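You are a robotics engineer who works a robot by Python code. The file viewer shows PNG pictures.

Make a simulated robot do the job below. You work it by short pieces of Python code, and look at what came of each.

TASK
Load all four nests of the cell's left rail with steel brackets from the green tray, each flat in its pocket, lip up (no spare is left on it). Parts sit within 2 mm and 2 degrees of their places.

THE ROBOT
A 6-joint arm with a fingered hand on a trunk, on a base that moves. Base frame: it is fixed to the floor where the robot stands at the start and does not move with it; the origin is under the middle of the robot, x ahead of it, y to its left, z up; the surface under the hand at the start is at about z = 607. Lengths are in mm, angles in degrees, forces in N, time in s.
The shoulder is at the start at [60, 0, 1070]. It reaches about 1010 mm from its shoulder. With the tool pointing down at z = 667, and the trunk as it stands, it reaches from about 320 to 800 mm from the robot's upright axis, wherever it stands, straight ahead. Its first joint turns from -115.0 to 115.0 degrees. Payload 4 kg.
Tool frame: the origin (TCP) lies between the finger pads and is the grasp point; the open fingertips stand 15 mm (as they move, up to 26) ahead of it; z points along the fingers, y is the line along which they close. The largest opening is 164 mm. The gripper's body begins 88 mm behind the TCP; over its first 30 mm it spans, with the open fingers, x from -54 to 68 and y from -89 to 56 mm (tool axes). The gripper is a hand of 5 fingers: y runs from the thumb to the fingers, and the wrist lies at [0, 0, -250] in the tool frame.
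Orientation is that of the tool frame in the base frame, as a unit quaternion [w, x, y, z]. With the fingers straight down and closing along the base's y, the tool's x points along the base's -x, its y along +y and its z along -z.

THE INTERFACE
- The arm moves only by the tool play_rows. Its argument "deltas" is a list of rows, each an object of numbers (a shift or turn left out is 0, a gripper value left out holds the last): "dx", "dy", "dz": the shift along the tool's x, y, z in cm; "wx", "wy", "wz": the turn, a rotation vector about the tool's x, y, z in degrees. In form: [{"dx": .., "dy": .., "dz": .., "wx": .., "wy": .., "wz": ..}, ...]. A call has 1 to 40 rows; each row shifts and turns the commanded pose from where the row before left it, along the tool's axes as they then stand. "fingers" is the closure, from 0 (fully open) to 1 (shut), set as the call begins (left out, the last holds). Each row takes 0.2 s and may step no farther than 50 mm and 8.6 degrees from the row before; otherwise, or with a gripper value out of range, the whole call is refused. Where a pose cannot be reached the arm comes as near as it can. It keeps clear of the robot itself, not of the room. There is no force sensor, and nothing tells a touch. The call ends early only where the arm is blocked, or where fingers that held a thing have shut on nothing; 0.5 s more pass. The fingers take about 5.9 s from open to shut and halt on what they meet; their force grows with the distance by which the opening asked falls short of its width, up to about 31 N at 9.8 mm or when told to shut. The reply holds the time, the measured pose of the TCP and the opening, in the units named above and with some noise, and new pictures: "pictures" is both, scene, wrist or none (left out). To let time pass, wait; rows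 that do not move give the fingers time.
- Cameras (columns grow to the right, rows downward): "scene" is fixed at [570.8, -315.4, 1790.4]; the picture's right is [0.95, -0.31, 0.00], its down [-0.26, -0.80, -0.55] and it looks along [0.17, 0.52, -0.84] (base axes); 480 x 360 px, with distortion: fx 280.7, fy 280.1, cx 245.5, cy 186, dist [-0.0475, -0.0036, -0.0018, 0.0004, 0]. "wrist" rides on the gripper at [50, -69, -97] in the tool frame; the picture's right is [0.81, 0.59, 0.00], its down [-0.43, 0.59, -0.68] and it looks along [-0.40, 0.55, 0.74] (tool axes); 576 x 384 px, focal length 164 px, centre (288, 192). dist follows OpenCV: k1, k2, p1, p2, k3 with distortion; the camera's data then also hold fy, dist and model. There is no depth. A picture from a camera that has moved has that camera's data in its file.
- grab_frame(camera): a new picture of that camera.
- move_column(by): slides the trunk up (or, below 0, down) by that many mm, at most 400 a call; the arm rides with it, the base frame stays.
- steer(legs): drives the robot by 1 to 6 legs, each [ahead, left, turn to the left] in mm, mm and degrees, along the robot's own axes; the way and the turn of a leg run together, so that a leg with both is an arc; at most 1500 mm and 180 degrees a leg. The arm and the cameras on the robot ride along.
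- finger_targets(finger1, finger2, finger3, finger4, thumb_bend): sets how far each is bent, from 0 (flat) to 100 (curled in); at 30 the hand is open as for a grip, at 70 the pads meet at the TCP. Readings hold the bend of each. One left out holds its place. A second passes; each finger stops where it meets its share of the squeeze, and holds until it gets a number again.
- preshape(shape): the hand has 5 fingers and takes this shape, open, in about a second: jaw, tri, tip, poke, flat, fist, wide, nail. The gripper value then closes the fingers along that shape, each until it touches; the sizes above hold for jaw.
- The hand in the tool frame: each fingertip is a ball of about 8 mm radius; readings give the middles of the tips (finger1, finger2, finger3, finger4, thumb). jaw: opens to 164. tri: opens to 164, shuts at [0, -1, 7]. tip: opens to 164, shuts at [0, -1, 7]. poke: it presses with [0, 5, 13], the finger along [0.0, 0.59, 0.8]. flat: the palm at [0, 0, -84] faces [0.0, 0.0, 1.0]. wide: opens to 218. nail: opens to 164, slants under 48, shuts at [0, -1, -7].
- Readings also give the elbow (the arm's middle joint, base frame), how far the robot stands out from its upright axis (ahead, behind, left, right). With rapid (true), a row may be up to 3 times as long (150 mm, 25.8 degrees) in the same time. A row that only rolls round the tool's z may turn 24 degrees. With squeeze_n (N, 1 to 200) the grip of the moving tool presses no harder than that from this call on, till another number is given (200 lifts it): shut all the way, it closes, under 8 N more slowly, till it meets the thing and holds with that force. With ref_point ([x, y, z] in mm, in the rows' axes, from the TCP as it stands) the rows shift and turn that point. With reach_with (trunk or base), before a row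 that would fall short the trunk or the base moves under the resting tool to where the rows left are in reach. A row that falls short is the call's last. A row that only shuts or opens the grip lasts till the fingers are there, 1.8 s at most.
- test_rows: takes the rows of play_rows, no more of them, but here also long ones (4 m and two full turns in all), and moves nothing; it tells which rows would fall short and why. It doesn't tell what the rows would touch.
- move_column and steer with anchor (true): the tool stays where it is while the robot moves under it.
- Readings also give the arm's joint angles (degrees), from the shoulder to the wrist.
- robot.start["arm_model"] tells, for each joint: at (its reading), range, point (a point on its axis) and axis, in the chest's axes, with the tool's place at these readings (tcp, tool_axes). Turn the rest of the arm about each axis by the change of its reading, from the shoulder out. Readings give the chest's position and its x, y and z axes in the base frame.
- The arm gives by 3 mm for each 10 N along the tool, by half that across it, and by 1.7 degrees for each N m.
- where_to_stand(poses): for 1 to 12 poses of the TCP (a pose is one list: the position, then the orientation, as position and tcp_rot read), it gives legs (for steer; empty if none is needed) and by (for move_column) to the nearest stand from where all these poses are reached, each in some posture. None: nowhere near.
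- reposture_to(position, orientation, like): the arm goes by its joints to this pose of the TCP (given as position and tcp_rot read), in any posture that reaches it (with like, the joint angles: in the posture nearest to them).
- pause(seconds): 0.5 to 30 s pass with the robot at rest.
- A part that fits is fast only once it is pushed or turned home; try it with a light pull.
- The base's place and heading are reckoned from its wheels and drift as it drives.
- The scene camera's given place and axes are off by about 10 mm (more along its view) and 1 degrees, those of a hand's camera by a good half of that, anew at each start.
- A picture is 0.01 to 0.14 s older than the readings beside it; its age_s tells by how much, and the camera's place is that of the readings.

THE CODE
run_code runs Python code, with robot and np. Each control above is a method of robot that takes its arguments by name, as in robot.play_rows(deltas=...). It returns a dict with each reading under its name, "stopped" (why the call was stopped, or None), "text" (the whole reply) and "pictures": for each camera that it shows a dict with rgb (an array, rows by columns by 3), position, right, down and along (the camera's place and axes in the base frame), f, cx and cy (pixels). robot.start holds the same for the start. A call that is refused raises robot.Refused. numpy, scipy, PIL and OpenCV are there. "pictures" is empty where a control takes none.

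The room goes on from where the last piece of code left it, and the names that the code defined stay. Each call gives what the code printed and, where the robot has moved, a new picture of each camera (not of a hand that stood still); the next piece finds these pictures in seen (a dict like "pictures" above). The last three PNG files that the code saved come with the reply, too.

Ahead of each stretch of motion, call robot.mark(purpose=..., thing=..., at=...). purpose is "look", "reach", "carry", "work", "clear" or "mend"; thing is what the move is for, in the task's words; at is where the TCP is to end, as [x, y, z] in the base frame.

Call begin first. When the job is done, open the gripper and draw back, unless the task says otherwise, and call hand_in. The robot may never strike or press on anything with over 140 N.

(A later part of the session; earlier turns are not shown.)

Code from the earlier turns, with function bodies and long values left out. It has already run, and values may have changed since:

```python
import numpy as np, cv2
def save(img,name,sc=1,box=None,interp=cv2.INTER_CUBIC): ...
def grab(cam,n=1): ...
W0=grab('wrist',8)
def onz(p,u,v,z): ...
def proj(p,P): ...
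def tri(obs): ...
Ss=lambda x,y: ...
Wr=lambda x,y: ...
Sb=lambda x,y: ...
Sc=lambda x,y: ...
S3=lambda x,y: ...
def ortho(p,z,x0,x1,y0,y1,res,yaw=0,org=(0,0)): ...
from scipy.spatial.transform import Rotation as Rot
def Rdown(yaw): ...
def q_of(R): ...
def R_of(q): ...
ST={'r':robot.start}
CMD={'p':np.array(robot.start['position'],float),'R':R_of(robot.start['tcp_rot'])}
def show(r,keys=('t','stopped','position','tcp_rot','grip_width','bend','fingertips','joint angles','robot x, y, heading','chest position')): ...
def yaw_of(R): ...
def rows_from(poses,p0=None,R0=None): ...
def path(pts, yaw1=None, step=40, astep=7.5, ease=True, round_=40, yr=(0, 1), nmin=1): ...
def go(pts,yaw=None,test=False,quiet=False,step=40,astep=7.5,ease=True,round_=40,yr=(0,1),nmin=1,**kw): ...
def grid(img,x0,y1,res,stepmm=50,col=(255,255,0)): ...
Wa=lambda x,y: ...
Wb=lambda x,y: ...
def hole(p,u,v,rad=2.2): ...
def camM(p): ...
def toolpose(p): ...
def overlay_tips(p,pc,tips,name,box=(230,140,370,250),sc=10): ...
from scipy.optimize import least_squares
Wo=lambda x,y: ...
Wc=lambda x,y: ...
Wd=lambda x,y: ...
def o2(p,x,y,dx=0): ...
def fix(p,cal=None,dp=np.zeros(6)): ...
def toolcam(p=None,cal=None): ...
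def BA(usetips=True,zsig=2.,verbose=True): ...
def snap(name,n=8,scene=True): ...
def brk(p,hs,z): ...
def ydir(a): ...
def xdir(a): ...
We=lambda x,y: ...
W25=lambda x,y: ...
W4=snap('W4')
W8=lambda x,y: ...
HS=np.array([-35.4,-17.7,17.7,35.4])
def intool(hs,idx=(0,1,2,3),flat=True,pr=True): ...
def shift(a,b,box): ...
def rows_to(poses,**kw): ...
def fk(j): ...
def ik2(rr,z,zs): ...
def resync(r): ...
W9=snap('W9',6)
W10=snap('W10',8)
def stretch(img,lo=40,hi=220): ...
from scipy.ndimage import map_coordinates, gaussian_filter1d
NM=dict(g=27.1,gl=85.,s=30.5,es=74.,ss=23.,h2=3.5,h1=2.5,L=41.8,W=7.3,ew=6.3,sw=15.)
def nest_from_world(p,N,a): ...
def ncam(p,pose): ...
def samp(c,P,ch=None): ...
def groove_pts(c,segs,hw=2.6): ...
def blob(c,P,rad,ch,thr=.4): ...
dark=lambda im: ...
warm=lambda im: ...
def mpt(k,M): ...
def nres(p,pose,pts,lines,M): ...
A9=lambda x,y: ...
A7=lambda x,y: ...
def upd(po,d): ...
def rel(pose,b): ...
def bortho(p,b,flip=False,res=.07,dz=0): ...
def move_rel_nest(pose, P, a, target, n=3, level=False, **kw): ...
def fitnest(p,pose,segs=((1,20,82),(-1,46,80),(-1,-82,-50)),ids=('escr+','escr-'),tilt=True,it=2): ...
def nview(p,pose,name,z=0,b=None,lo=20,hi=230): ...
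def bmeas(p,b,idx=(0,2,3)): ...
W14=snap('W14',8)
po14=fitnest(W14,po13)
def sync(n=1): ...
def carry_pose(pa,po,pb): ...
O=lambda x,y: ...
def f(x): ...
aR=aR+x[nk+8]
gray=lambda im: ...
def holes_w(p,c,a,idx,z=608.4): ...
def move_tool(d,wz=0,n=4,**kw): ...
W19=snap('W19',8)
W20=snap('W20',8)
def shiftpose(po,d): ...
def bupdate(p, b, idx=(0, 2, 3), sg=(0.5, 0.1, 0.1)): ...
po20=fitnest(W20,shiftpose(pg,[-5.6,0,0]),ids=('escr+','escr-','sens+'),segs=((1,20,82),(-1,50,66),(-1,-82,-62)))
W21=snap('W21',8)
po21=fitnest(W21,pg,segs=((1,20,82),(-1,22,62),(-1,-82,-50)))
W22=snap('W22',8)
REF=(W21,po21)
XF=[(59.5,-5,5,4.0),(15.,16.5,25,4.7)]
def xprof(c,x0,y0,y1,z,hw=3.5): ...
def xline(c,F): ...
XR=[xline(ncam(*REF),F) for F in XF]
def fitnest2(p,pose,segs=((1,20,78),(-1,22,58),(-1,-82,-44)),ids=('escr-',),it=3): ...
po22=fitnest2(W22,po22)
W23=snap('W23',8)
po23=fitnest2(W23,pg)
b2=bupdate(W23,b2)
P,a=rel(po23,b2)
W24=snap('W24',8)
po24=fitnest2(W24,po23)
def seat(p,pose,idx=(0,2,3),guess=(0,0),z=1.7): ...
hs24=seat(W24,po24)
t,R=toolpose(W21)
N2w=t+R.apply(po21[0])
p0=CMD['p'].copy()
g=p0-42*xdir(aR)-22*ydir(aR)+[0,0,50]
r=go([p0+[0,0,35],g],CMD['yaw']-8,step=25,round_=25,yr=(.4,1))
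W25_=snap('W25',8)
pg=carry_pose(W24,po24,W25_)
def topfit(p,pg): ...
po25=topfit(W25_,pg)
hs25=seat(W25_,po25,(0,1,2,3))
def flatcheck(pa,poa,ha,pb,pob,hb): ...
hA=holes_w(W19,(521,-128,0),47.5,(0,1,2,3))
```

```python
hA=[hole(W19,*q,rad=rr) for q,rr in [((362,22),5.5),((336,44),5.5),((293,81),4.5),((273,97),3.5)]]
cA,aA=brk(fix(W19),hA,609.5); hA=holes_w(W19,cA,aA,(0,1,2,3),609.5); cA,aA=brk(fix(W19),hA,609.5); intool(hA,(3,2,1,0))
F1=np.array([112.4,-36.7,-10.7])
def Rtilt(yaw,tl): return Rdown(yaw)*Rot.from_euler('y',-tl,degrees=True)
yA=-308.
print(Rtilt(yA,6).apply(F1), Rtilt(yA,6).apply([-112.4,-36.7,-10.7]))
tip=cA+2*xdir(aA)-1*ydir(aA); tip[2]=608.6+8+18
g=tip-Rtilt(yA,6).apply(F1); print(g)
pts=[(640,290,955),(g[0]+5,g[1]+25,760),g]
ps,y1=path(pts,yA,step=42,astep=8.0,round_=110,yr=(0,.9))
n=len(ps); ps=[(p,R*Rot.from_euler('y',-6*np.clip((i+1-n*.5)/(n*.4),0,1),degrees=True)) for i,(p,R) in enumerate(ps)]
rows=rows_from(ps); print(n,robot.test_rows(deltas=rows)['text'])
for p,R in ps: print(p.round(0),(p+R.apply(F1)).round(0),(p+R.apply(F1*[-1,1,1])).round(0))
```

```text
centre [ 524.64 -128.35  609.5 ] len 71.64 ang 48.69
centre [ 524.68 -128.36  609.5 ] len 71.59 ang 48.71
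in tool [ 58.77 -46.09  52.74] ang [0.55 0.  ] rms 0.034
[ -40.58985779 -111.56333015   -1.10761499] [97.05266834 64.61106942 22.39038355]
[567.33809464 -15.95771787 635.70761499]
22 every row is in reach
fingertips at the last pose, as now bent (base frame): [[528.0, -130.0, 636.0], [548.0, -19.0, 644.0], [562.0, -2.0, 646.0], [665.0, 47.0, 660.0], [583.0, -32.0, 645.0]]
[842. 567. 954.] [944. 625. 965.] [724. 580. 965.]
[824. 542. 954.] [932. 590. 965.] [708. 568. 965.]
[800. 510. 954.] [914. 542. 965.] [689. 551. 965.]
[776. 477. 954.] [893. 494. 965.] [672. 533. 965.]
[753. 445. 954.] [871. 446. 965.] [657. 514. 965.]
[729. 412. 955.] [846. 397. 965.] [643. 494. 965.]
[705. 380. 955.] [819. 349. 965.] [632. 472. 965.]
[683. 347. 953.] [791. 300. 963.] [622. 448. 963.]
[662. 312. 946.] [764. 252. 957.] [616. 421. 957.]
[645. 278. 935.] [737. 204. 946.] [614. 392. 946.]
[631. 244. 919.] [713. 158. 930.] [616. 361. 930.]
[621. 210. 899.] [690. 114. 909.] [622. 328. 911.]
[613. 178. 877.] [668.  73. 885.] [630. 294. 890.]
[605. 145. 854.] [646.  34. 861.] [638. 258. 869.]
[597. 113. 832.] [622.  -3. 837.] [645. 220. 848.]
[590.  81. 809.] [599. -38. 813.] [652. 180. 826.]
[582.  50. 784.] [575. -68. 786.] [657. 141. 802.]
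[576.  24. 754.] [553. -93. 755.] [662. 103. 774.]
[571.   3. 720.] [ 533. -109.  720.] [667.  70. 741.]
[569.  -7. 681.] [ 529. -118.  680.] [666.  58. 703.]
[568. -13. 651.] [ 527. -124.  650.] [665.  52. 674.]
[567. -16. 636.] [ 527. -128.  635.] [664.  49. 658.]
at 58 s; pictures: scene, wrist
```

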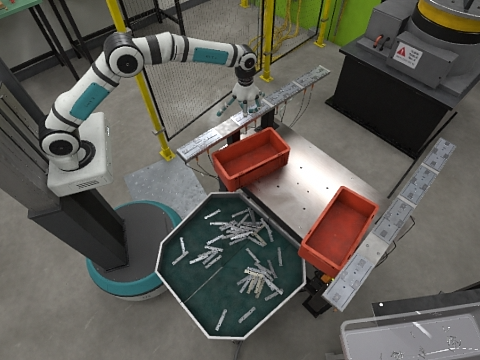

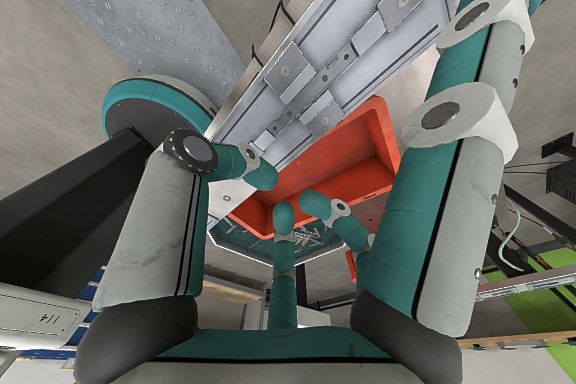

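```python
robot.mark(purpose='reach',thing='third steel bracket in the corner of the green tray',at=[float(g[0]),float(g[1]),616])
r=robot.play_rows(deltas=rows,fingers=0.84); show(r); CMD['yaw']=yA; sync()
W26=snap('W26',8); save(W26['rgb'],'b.png',2.5); save(grid(ortho(fix(W26),609,440,700,-180,40,0.22),440,40,.22,20),'a.png')
```

```text
t 63.5
stopped None
position [568.1, -17.2, 638.3]
tcp_rot [0.045, -0.439, 0.897, 0.022]
grip_width 26.0
bend [0.0, 70.0, 70.0, 0.0, 58.0]
fingertips [[112.5, -37.5, -10.3], [12.6, 16.3, -8.4], [-12.1, 16.9, -7.5], [-112.8, -35.7, -11.3], [-0.2, -20.6, -7.4]]
joint angles [54.6, 75.7, 0.0, 63.3, 7.4, 42.4, 157.9]
robot x, y, heading [119.9, 501.3, -0.0]
chest position [115.1, 485.9, 1120.5]
W26 tool [566.25 -17.46 637.75] yaw 52.24 z axis [ 0.0638  0.0781 -0.9949]
at 63 s; pictures: scene, wrist, b.png, a.png
```

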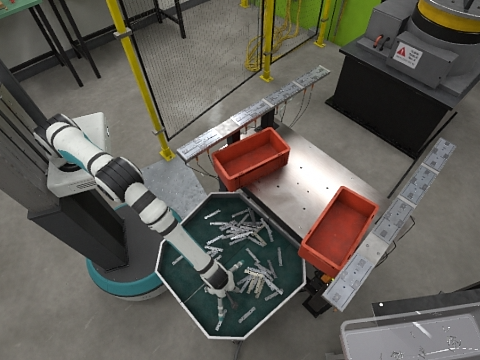

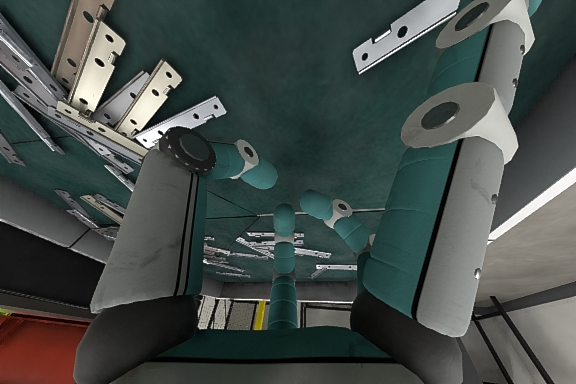

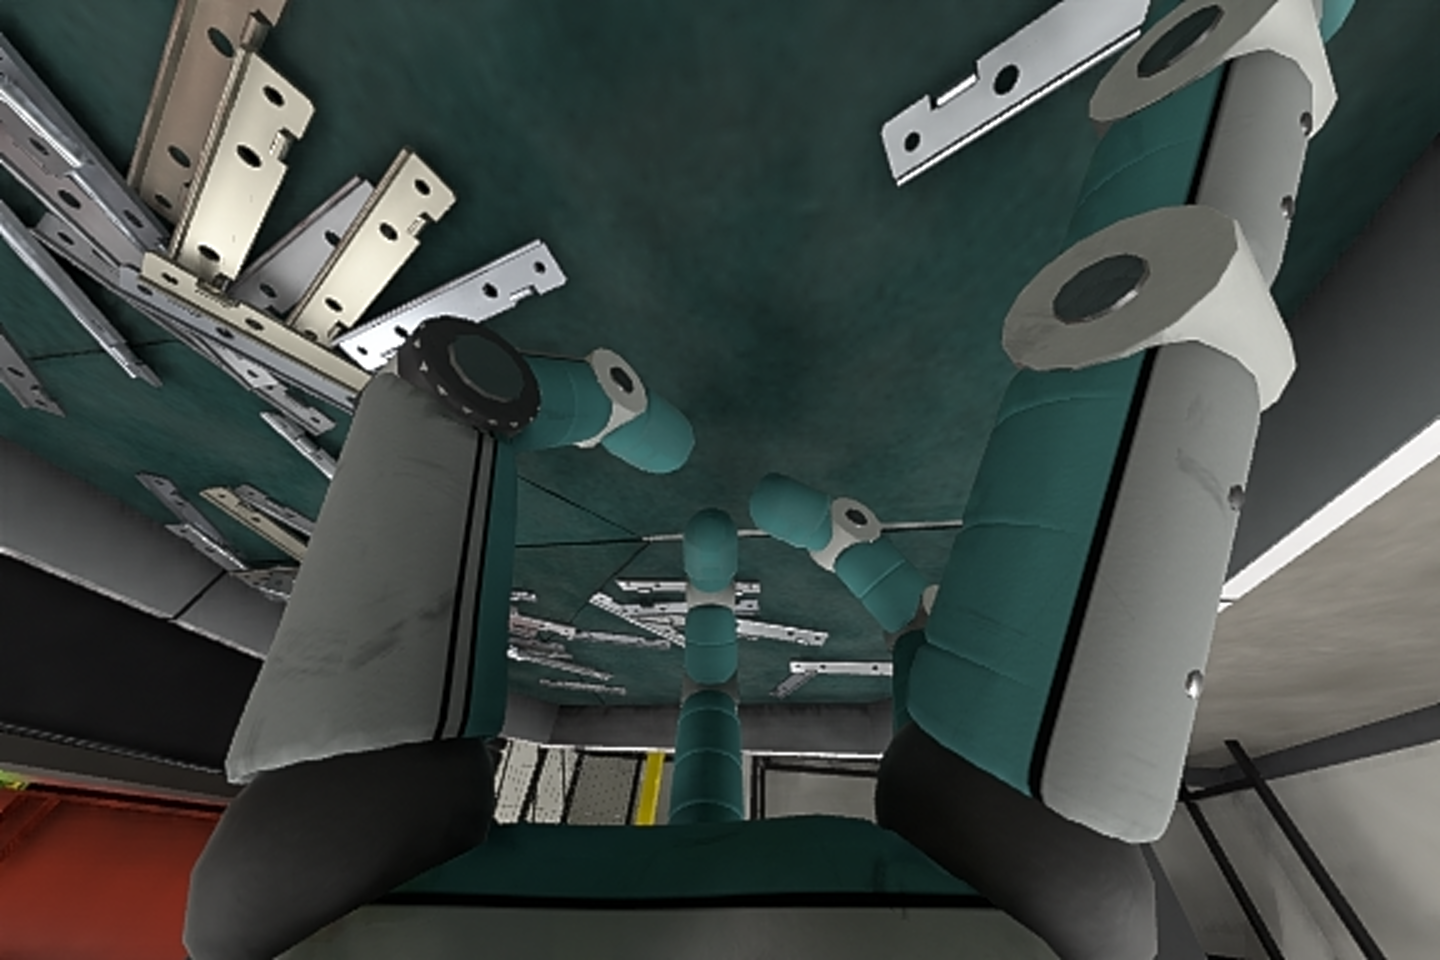

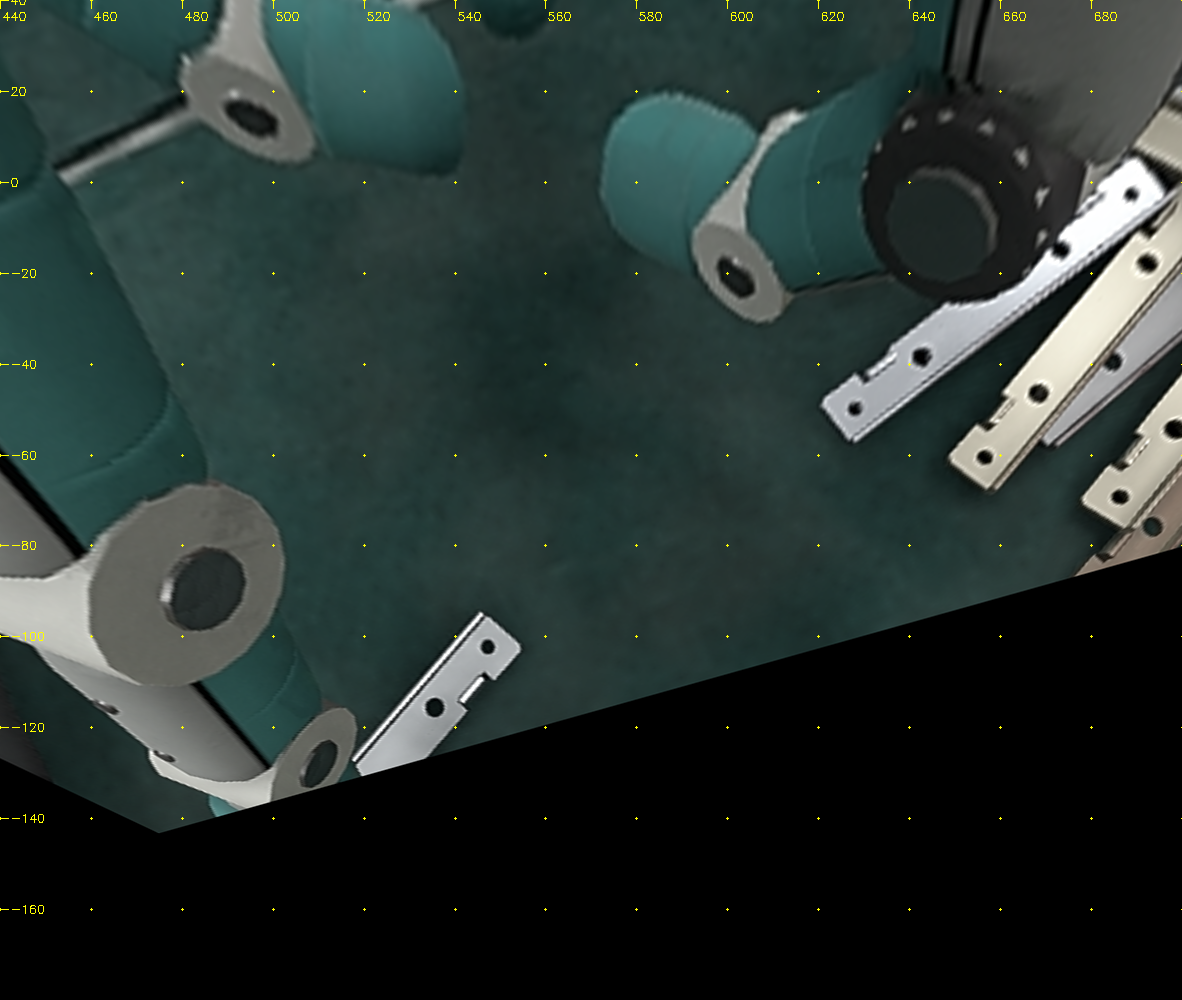

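```python
def twoholes(p,q4,q3,z=609.0):
    pc=fix(p); P=np.array([onz(pc,*blob(pc,(*q,z),rr,gray),z) for q,rr in((q3,3.6),(q4,3.2))]); d=P[1]-P[0]; a=np.degrees(np.arctan2(d[1],d[0]))
    c=P[0]-17.7*xdir(a); print('centre',c.round(1),'ang',a.round(1),'len',np.linalg.norm(d).round(2)); return c,a
c,a=twoholes(W26,(547,-102.3),(535.6,-115.6))
t,R=toolpose(W26); f1=t+R.apply([112.4,-37,-10.4]); print('f1',f1)
want=c+2*xdir(aA)-1*ydir(aA); want[2]=609+8-2.5; d=want-f1; print(d)
def move_world(ds,**kw):
    R=R_of(ST['r']['tcp_rot']); rows=[]
    for d in ds:
        v=R.inv().apply(d)/10; rows.append(dict(dx=float(v[0]),dy=float(v[1]),dz=float(v[2])))
    r=robot.play_rows(deltas=rows,**kw); show(r); sync(); return r
r=move_world([d*[.7,.7,.45],d*[.3,.3,.35],d*[0,0,.2]])
W27=snap('W27',6); save(W27['rgb'],'b.png',5,(330,0,576,170))
c,a=twoholes(W27,(547,-102.3),(535.6,-115.6)); t,R=toolpose(W27); print('f1',t+R.apply(r['fingertips'][0]))
print(shift(W26,W27,(440,0,510,45)),shift(W26,W27,(410,90,480,140)))
```

```text
centre [ 523.9 -128.9  609. ] ang 48.8 len 17.71
f1 [ 526.34216867 -129.34226529  636.86064727]
[ -0.39590007   1.332651   -22.36064727]
t 64.6
stopped None
position [569.6, -17.0, 615.9]
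tcp_rot [0.045, -0.439, 0.897, 0.021]
grip_width 26.0
bend [0.0, 70.0, 70.0, 0.0, 58.0]
fingertips [[113.0, -36.2, -10.4], [12.6, 16.3, -8.4], [-12.1, 16.9, -7.5], [-112.8, -35.7, -11.3], [-0.2, -20.6, -7.4]]
joint angles [54.6, 78.9, 0.0, 60.6, 7.3, 41.9, 157.9]
robot x, y, heading [119.9, 501.3, -0.0]
chest position [115.1, 486.0, 1120.5]
W27 tool [566.74 -17.25 615.83] yaw 52.27 z axis [ 0.061   0.0762 -0.9952]
centre [ 524.5 -128.4  609. ] ang 48.9 len 17.72
f1 [ 525.90760201 -129.14672404  615.20644414]
[ 0.73 -1.22] [ 0.39 -0.05]
at 65 s; pictures: scene, wrist, b.png
```

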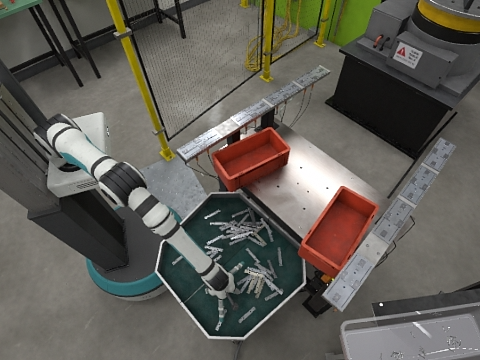

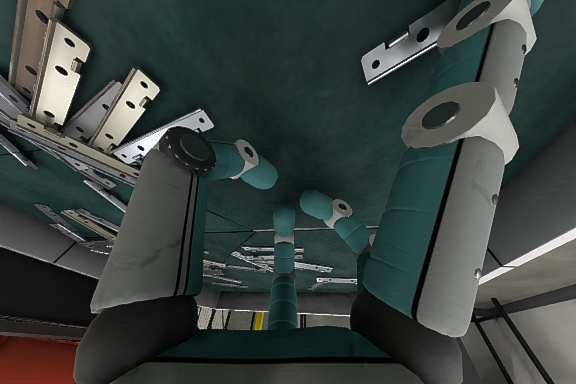

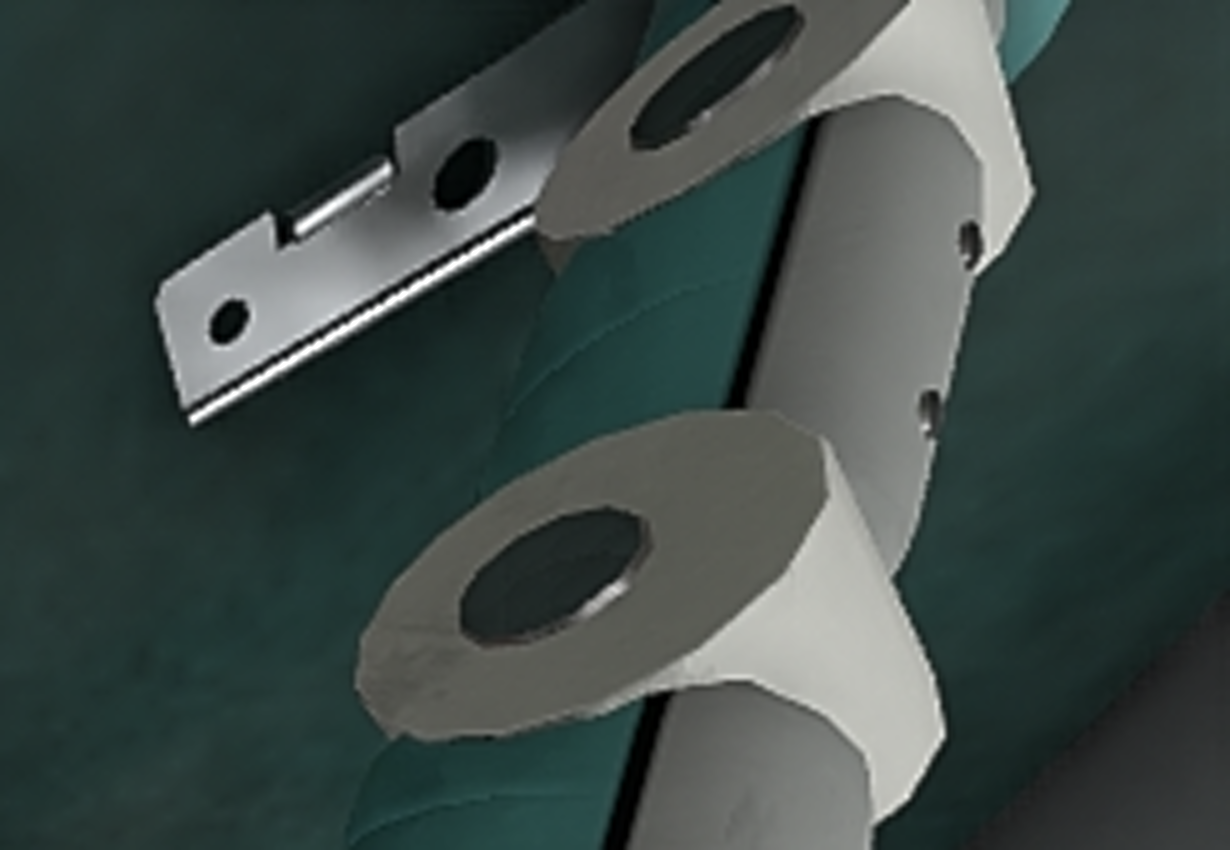

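```python
robot.mark(purpose='work',thing='draw the third steel bracket out of the tray corner',at=[574,57,615])
u=xdir(86)
r=move_world([u*6+[0,0,-.5],u*10,u*10,u*10])
W28=snap('W28',6); save(W28['rgb'],'b.png',5,(330,0,576,170))
```

```text
t 65.9
stopped None
position [569.3, 18.2, 616.9]
tcp_rot [0.044, -0.44, 0.897, 0.02]
grip_width 26.3
bend [0.0, 70.0, 70.0, 0.0, 58.0]
fingertips [[111.7, -36.7, -10.0], [12.6, 16.3, -8.4], [-12.1, 16.9, -7.5], [-112.8, -35.7, -11.3], [-0.2, -20.6, -7.4]]
joint angles [52.5, 75.0, 0.0, 69.4, 8.0, 36.7, 159.0]
robot x, y, heading [119.9, 501.3, -0.0]
chest position [115.1, 486.1, 1120.5]
W28 tool [569.18  18.52 615.8 ] yaw 52.34 z axis [ 0.0624  0.0729 -0.9954]
at 66 s; pictures: scene, wrist, b.png
```

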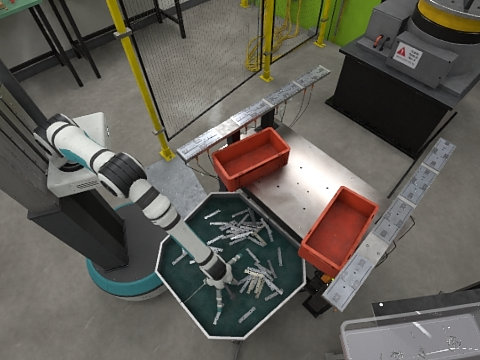

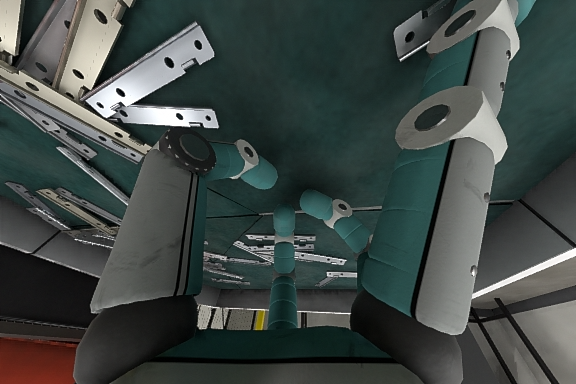

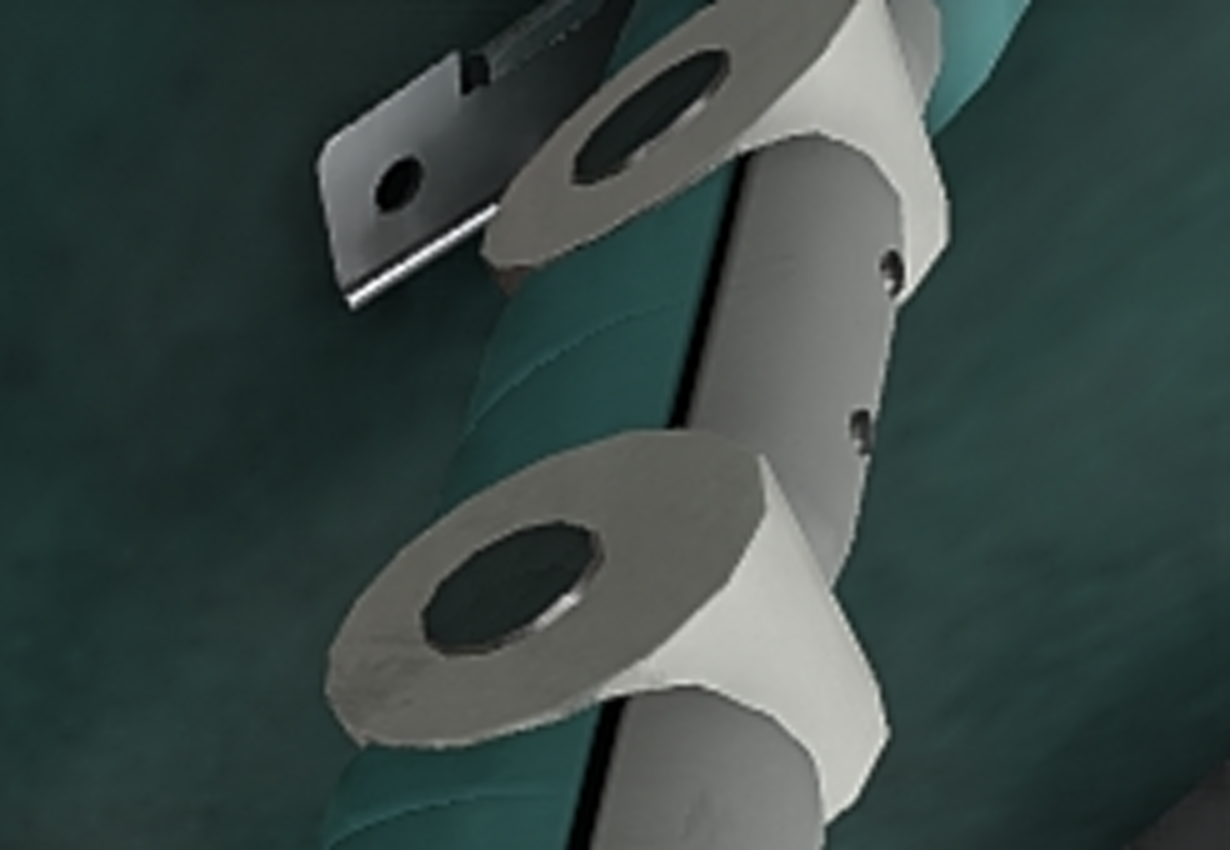

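```python
B5=lambda x,y:(330+(x+.5)/5-.5,(y+.5)/5-.5)
pc=fix(W28); h4=onz(pc,*B5(399,184),609); l0,l1=onz(pc,*B5(350,304),611),onz(pc,*B5(497,208),611); d=l0-l1; a=np.degrees(np.arctan2(d[1],d[0]))
c=h4-35.4*xdir(a); t,R=toolpose(W28); f1=t+R.apply(r['fingertips'][0]); print(h4,a,c,f1,(f1-c)@xdir(a),(f1-c)@ydir(a))
S=grab('scene',4); save(grid(ortho(S,608,400,750,-250,50,0.3),400,50,.3,20),'a.png')
```

```text
[543.02316195 -77.49703906 609.        ] 52.05401204259152 [ 521.25505223 -105.41315267  609.        ] [529.67287678 -92.66870699 615.22329115] 15.226427181500096 1.1985747281145087
at 66 s; pictures: a.png
```

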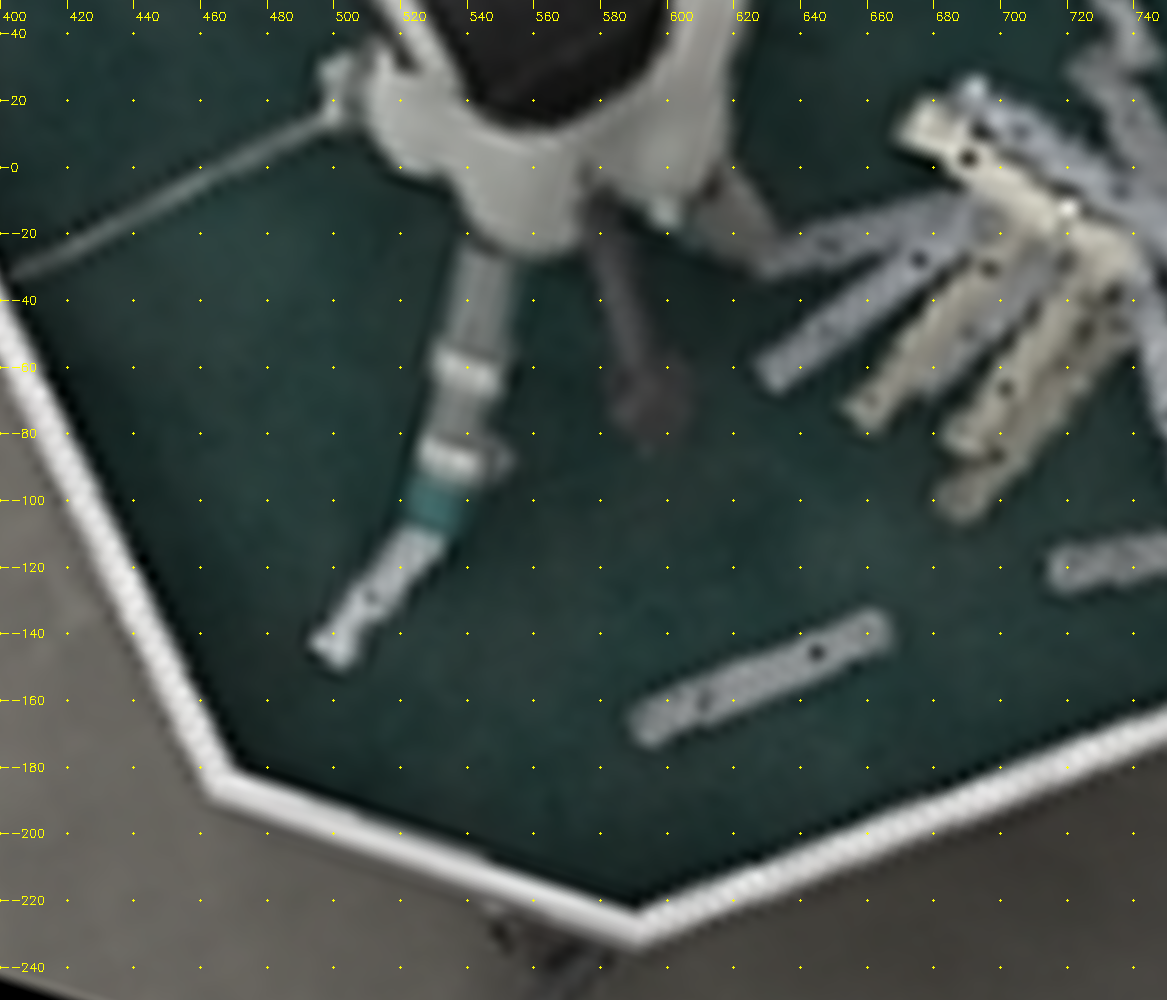

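```python
u=xdir(99)
r=move_world([u*8,u*11,u*11,u*11,u*11,u*9])
W29=snap('W29',6); save(W29['rgb'],'b.png',5,(330,0,576,170))
S=grab('scene',4); save(grid(ortho(S,608,400,750,-250,50,0.3),400,50,.3,20),'a.png')
```

```text
t 67.6
stopped None
position [560.5, 79.2, 615.2]
tcp_rot [0.046, -0.44, 0.897, 0.022]
grip_width 26.3
bend [0.0, 70.0, 70.0, 0.0, 58.0]
fingertips [[114.9, -37.3, -13.6], [12.6, 16.3, -8.4], [-12.1, 16.9, -7.5], [-112.8, -35.7, -11.3], [-0.2, -20.6, -7.4]]
joint angles [49.6, 69.5, 0.0, 83.0, 10.6, 28.6, 159.1]
robot x, y, heading [119.9, 501.3, -0.0]
chest position [115.2, 486.2, 1120.5]
W29 tool [558.06  78.25 616.38] yaw 52.3 z axis [ 0.0638  0.0764 -0.995 ]
at 68 s; pictures: scene, wrist, b.png, a.png
```

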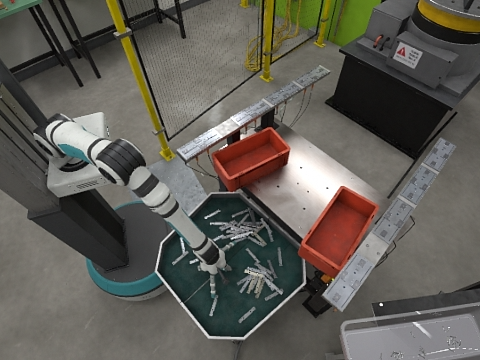

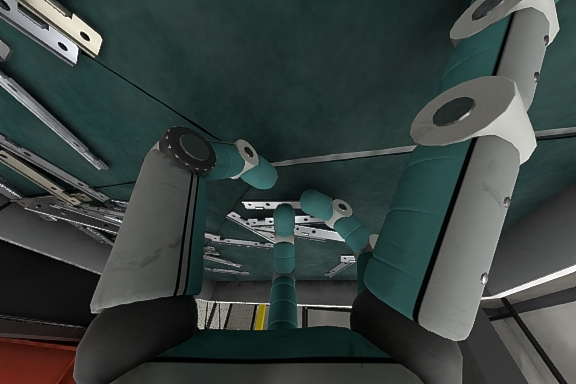

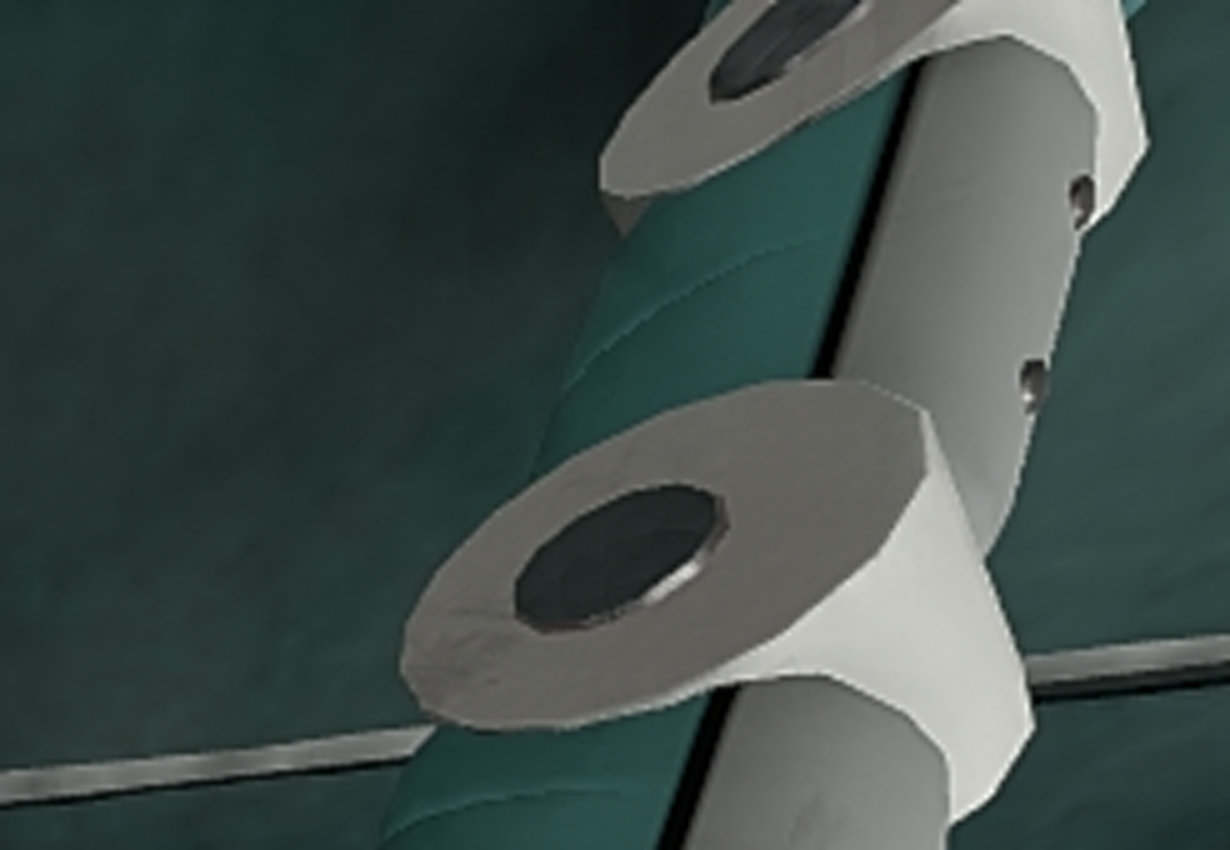

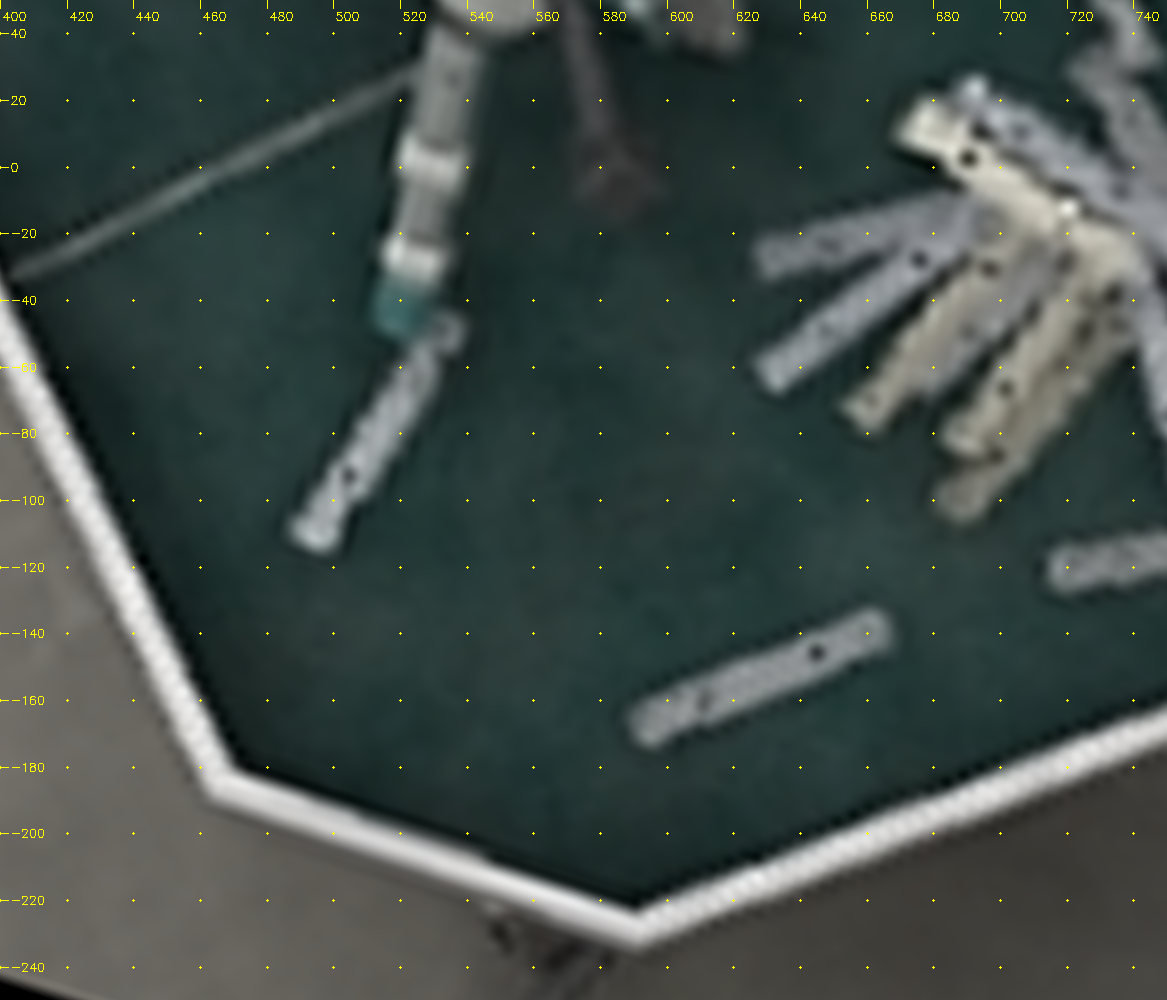

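```python
ims=[grid(stretch(ortho(fix(p),607.5,430,680,-250,-20,0.33),0,110),430,-20,.33,10) for p in (W4,W10,W0,W9)]
save(np.vstack([np.hstack(ims[:2]),np.hstack(ims[2:])]),'a.png')
```

```text
at 68 s; pictures: a.png
```

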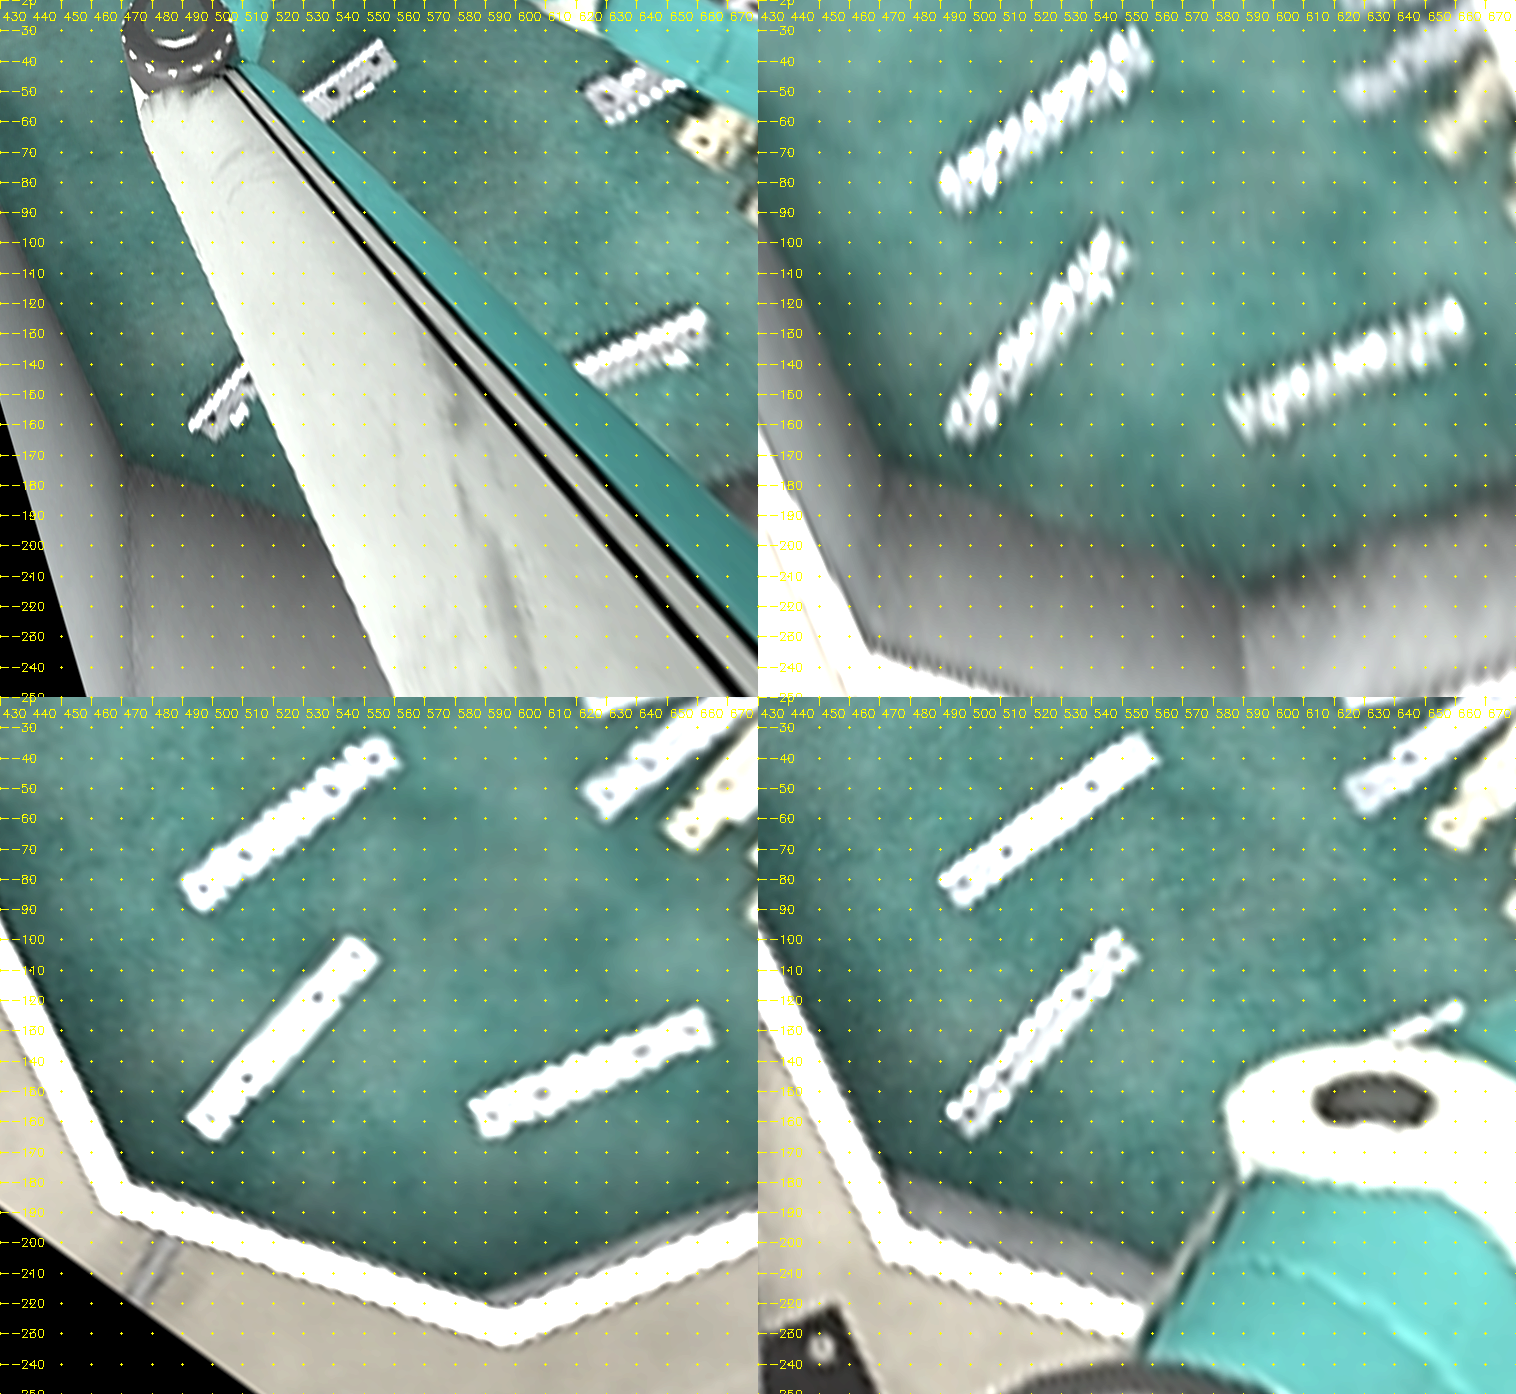

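```python
cA2=np.array([513.5,-69.5,609]); aA2=56; yA2=-293.
g=cA2+18*xdir(aA2)+1.5*ydir(aA2); g[2]=623
robot.mark(purpose='reach',thing='third steel bracket in the green tray',at=[float(g[0]),float(g[1]),607])
p0=CMD['p'].copy()
ps,y1=path([p0+[0,0,16],g+[0,0,8],g],yA2,step=24,round_=25,yr=(.15,.9))
n=len(ps); ps=[(p,R*Rot.from_euler('y',-6*(1-np.clip((i+1)/(n*.6),0,1)),degrees=True)) for i,(p,R) in enumerate(ps)]
for p,R in ps: print(p.round(0),(p+R.apply(F1)).round(0),(p+R.apply(F1*[-1,1,1])).round(0))
r=robot.play_rows(deltas=rows_from(ps)); show(r); CMD['yaw']=yA2; sync()
W30=snap('W30',8); save(W30['rgb'],'a.png',6,(225,110,425,250)); save(grid(ortho(fix(W30),609,440,600,-140,0,0.15),440,0,.15,10),'b.png')
```

```text
[560.  79. 624.] [520. -33. 625.] [657. 145. 644.]
[557.  67. 631.] [517. -45. 634.] [654. 132. 649.]
[551.  46. 631.] [517. -67. 637.] [645. 117. 647.]
[545.  26. 631.] [516. -89. 639.] [636. 101. 645.]
[539.   5. 631.] [ 516. -110.  641.] [627.  85. 643.]
[533. -15. 631.] [ 516. -132.  642.] [617.  69. 642.]
[528. -35. 631.] [ 515. -153.  642.] [607.  52. 642.]
[523. -50. 629.] [ 513. -168.  640.] [601.  39. 640.]
[522. -54. 623.] [ 512. -172.  634.] [600.  35. 634.]
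t 69.8
stopped None
position [522.6, -53.7, 622.0]
tcp_rot [0.002, -0.551, 0.835, 0.003]
grip_width 26.3
bend [0.0, 70.0, 70.0, 0.0, 58.0]
fingertips [[113.1, -37.0, -11.3], [12.6, 16.3, -8.4], [-12.1, 16.9, -7.5], [-112.8, -35.7, -11.3], [-0.2, -20.6, -7.4]]
joint angles [57.7, 77.4, 0.0, 62.1, -0.7, 40.3, 146.2]
robot x, y, heading [119.9, 501.3, -0.0]
chest position [115.1, 485.7, 1120.5]
W30 tool [522.33 -55.45 622.06] yaw 66.76 z axis [-0.      0.0042 -1.    ]
at 70 s; pictures: scene, wrist, a.png, b.png
```

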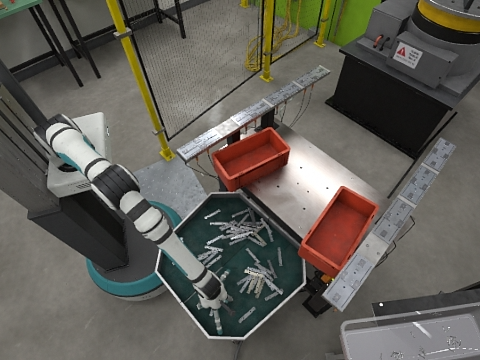

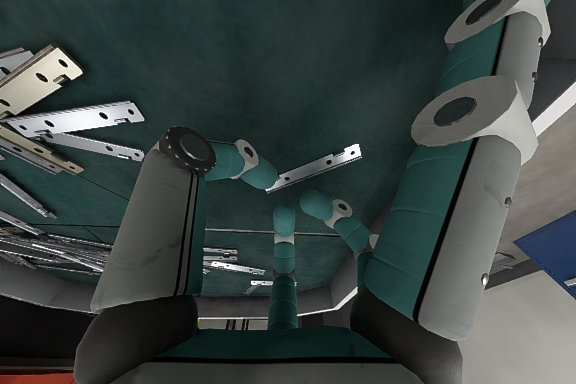

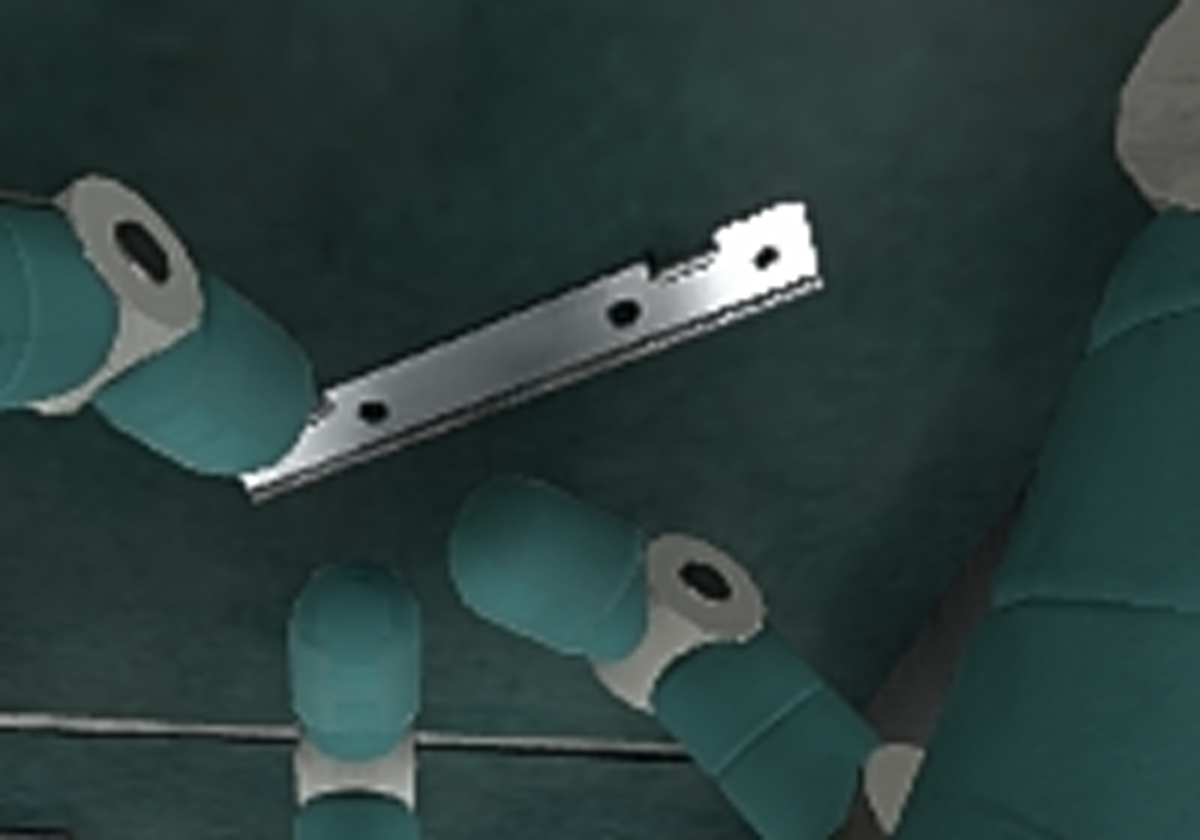

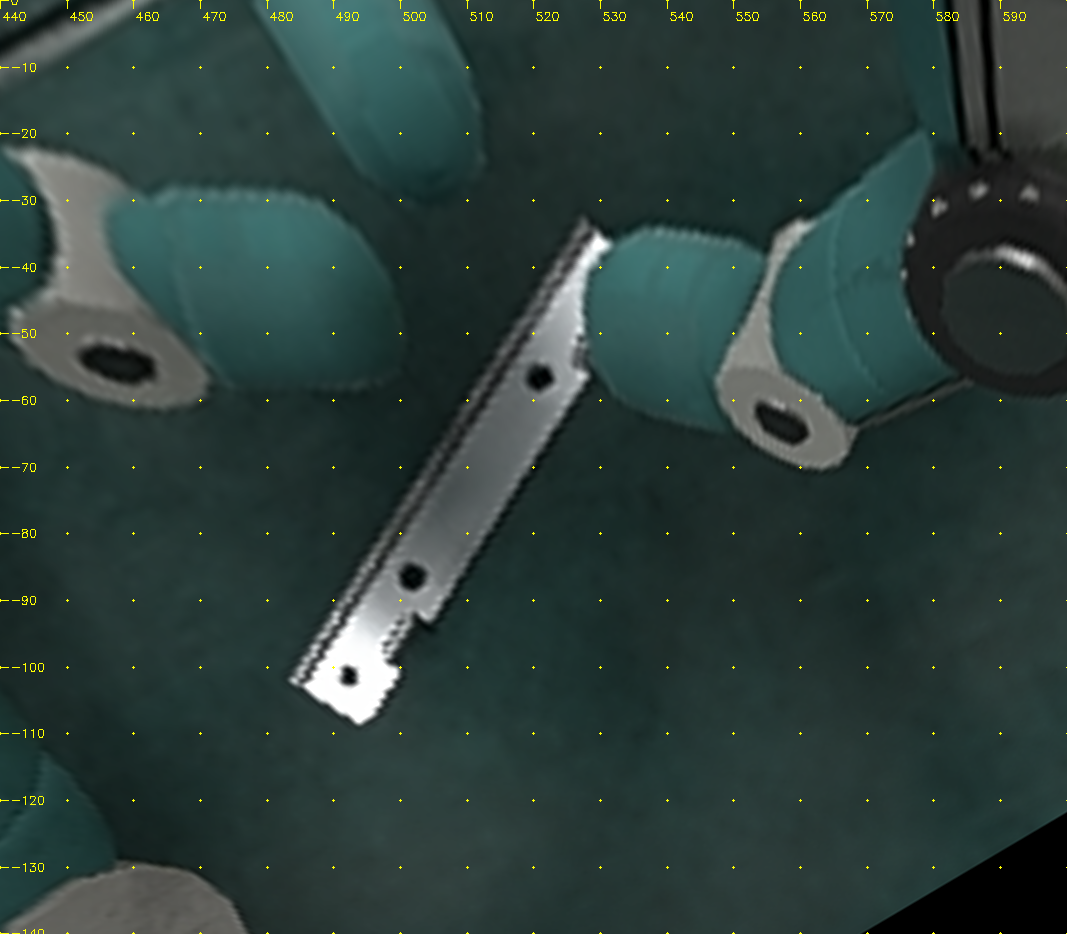

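```python
hA=holes_w(W30,(511.4,-71.6,0),57.4,(0,1,2),609); b=intool(hA,(3,2,1))
tgt=b[:2]-14*np.array([np.cos(b[3]),np.sin(b[3])])+[0,2.2]; print(tgt)
r=move_tool([*tgt,b[2]+1.9],wz=-2,n=3)
W31=snap('W31',6); save(W31['rgb'],'a.png',8,(225,130,365,250))
bg=np.r_[Rot.from_euler('z',2,degrees=True).apply(b[:3]-[*tgt,b[2]+1.9]),b[3]+np.radians(2),0]
b=intool(bmeas(W31,bg,(1,2,3)),(1,2,3))
```

```text
in tool [19.21  3.6  12.81] ang [9.46 0.  ] rms 0.023
[5.40282334 3.50138676]
t 70.7
stopped None
position [517.8, -58.5, 608.0]
tcp_rot [0.001, -0.567, 0.824, 0.001]
grip_width 26.3
bend [0.0, 70.0, 70.0, 0.0, 58.0]
fingertips [[113.1, -37.0, -11.3], [12.6, 16.3, -8.4], [-12.1, 16.9, -7.5], [-112.8, -35.7, -11.3], [-0.2, -20.6, -7.4]]
joint angles [58.2, 79.6, 0.0, 60.2, -0.8, 39.8, 143.6]
robot x, y, heading [119.9, 501.3, -0.0]
chest position [115.0, 485.7, 1120.5]
W31 tool [516.9  -58.9  607.83] yaw 68.96 z axis [ 1.7e-03  8.0e-04 -1.0e+00]
hole shift px [[-0.03, 0.2], [-0.44, 0.4], [-0.86, 0.53]]
in tool [13.16  1.32 -1.06] ang [11.49  0.  ] rms 0.031
at 71 s; pictures: scene, wrist, a.png
```

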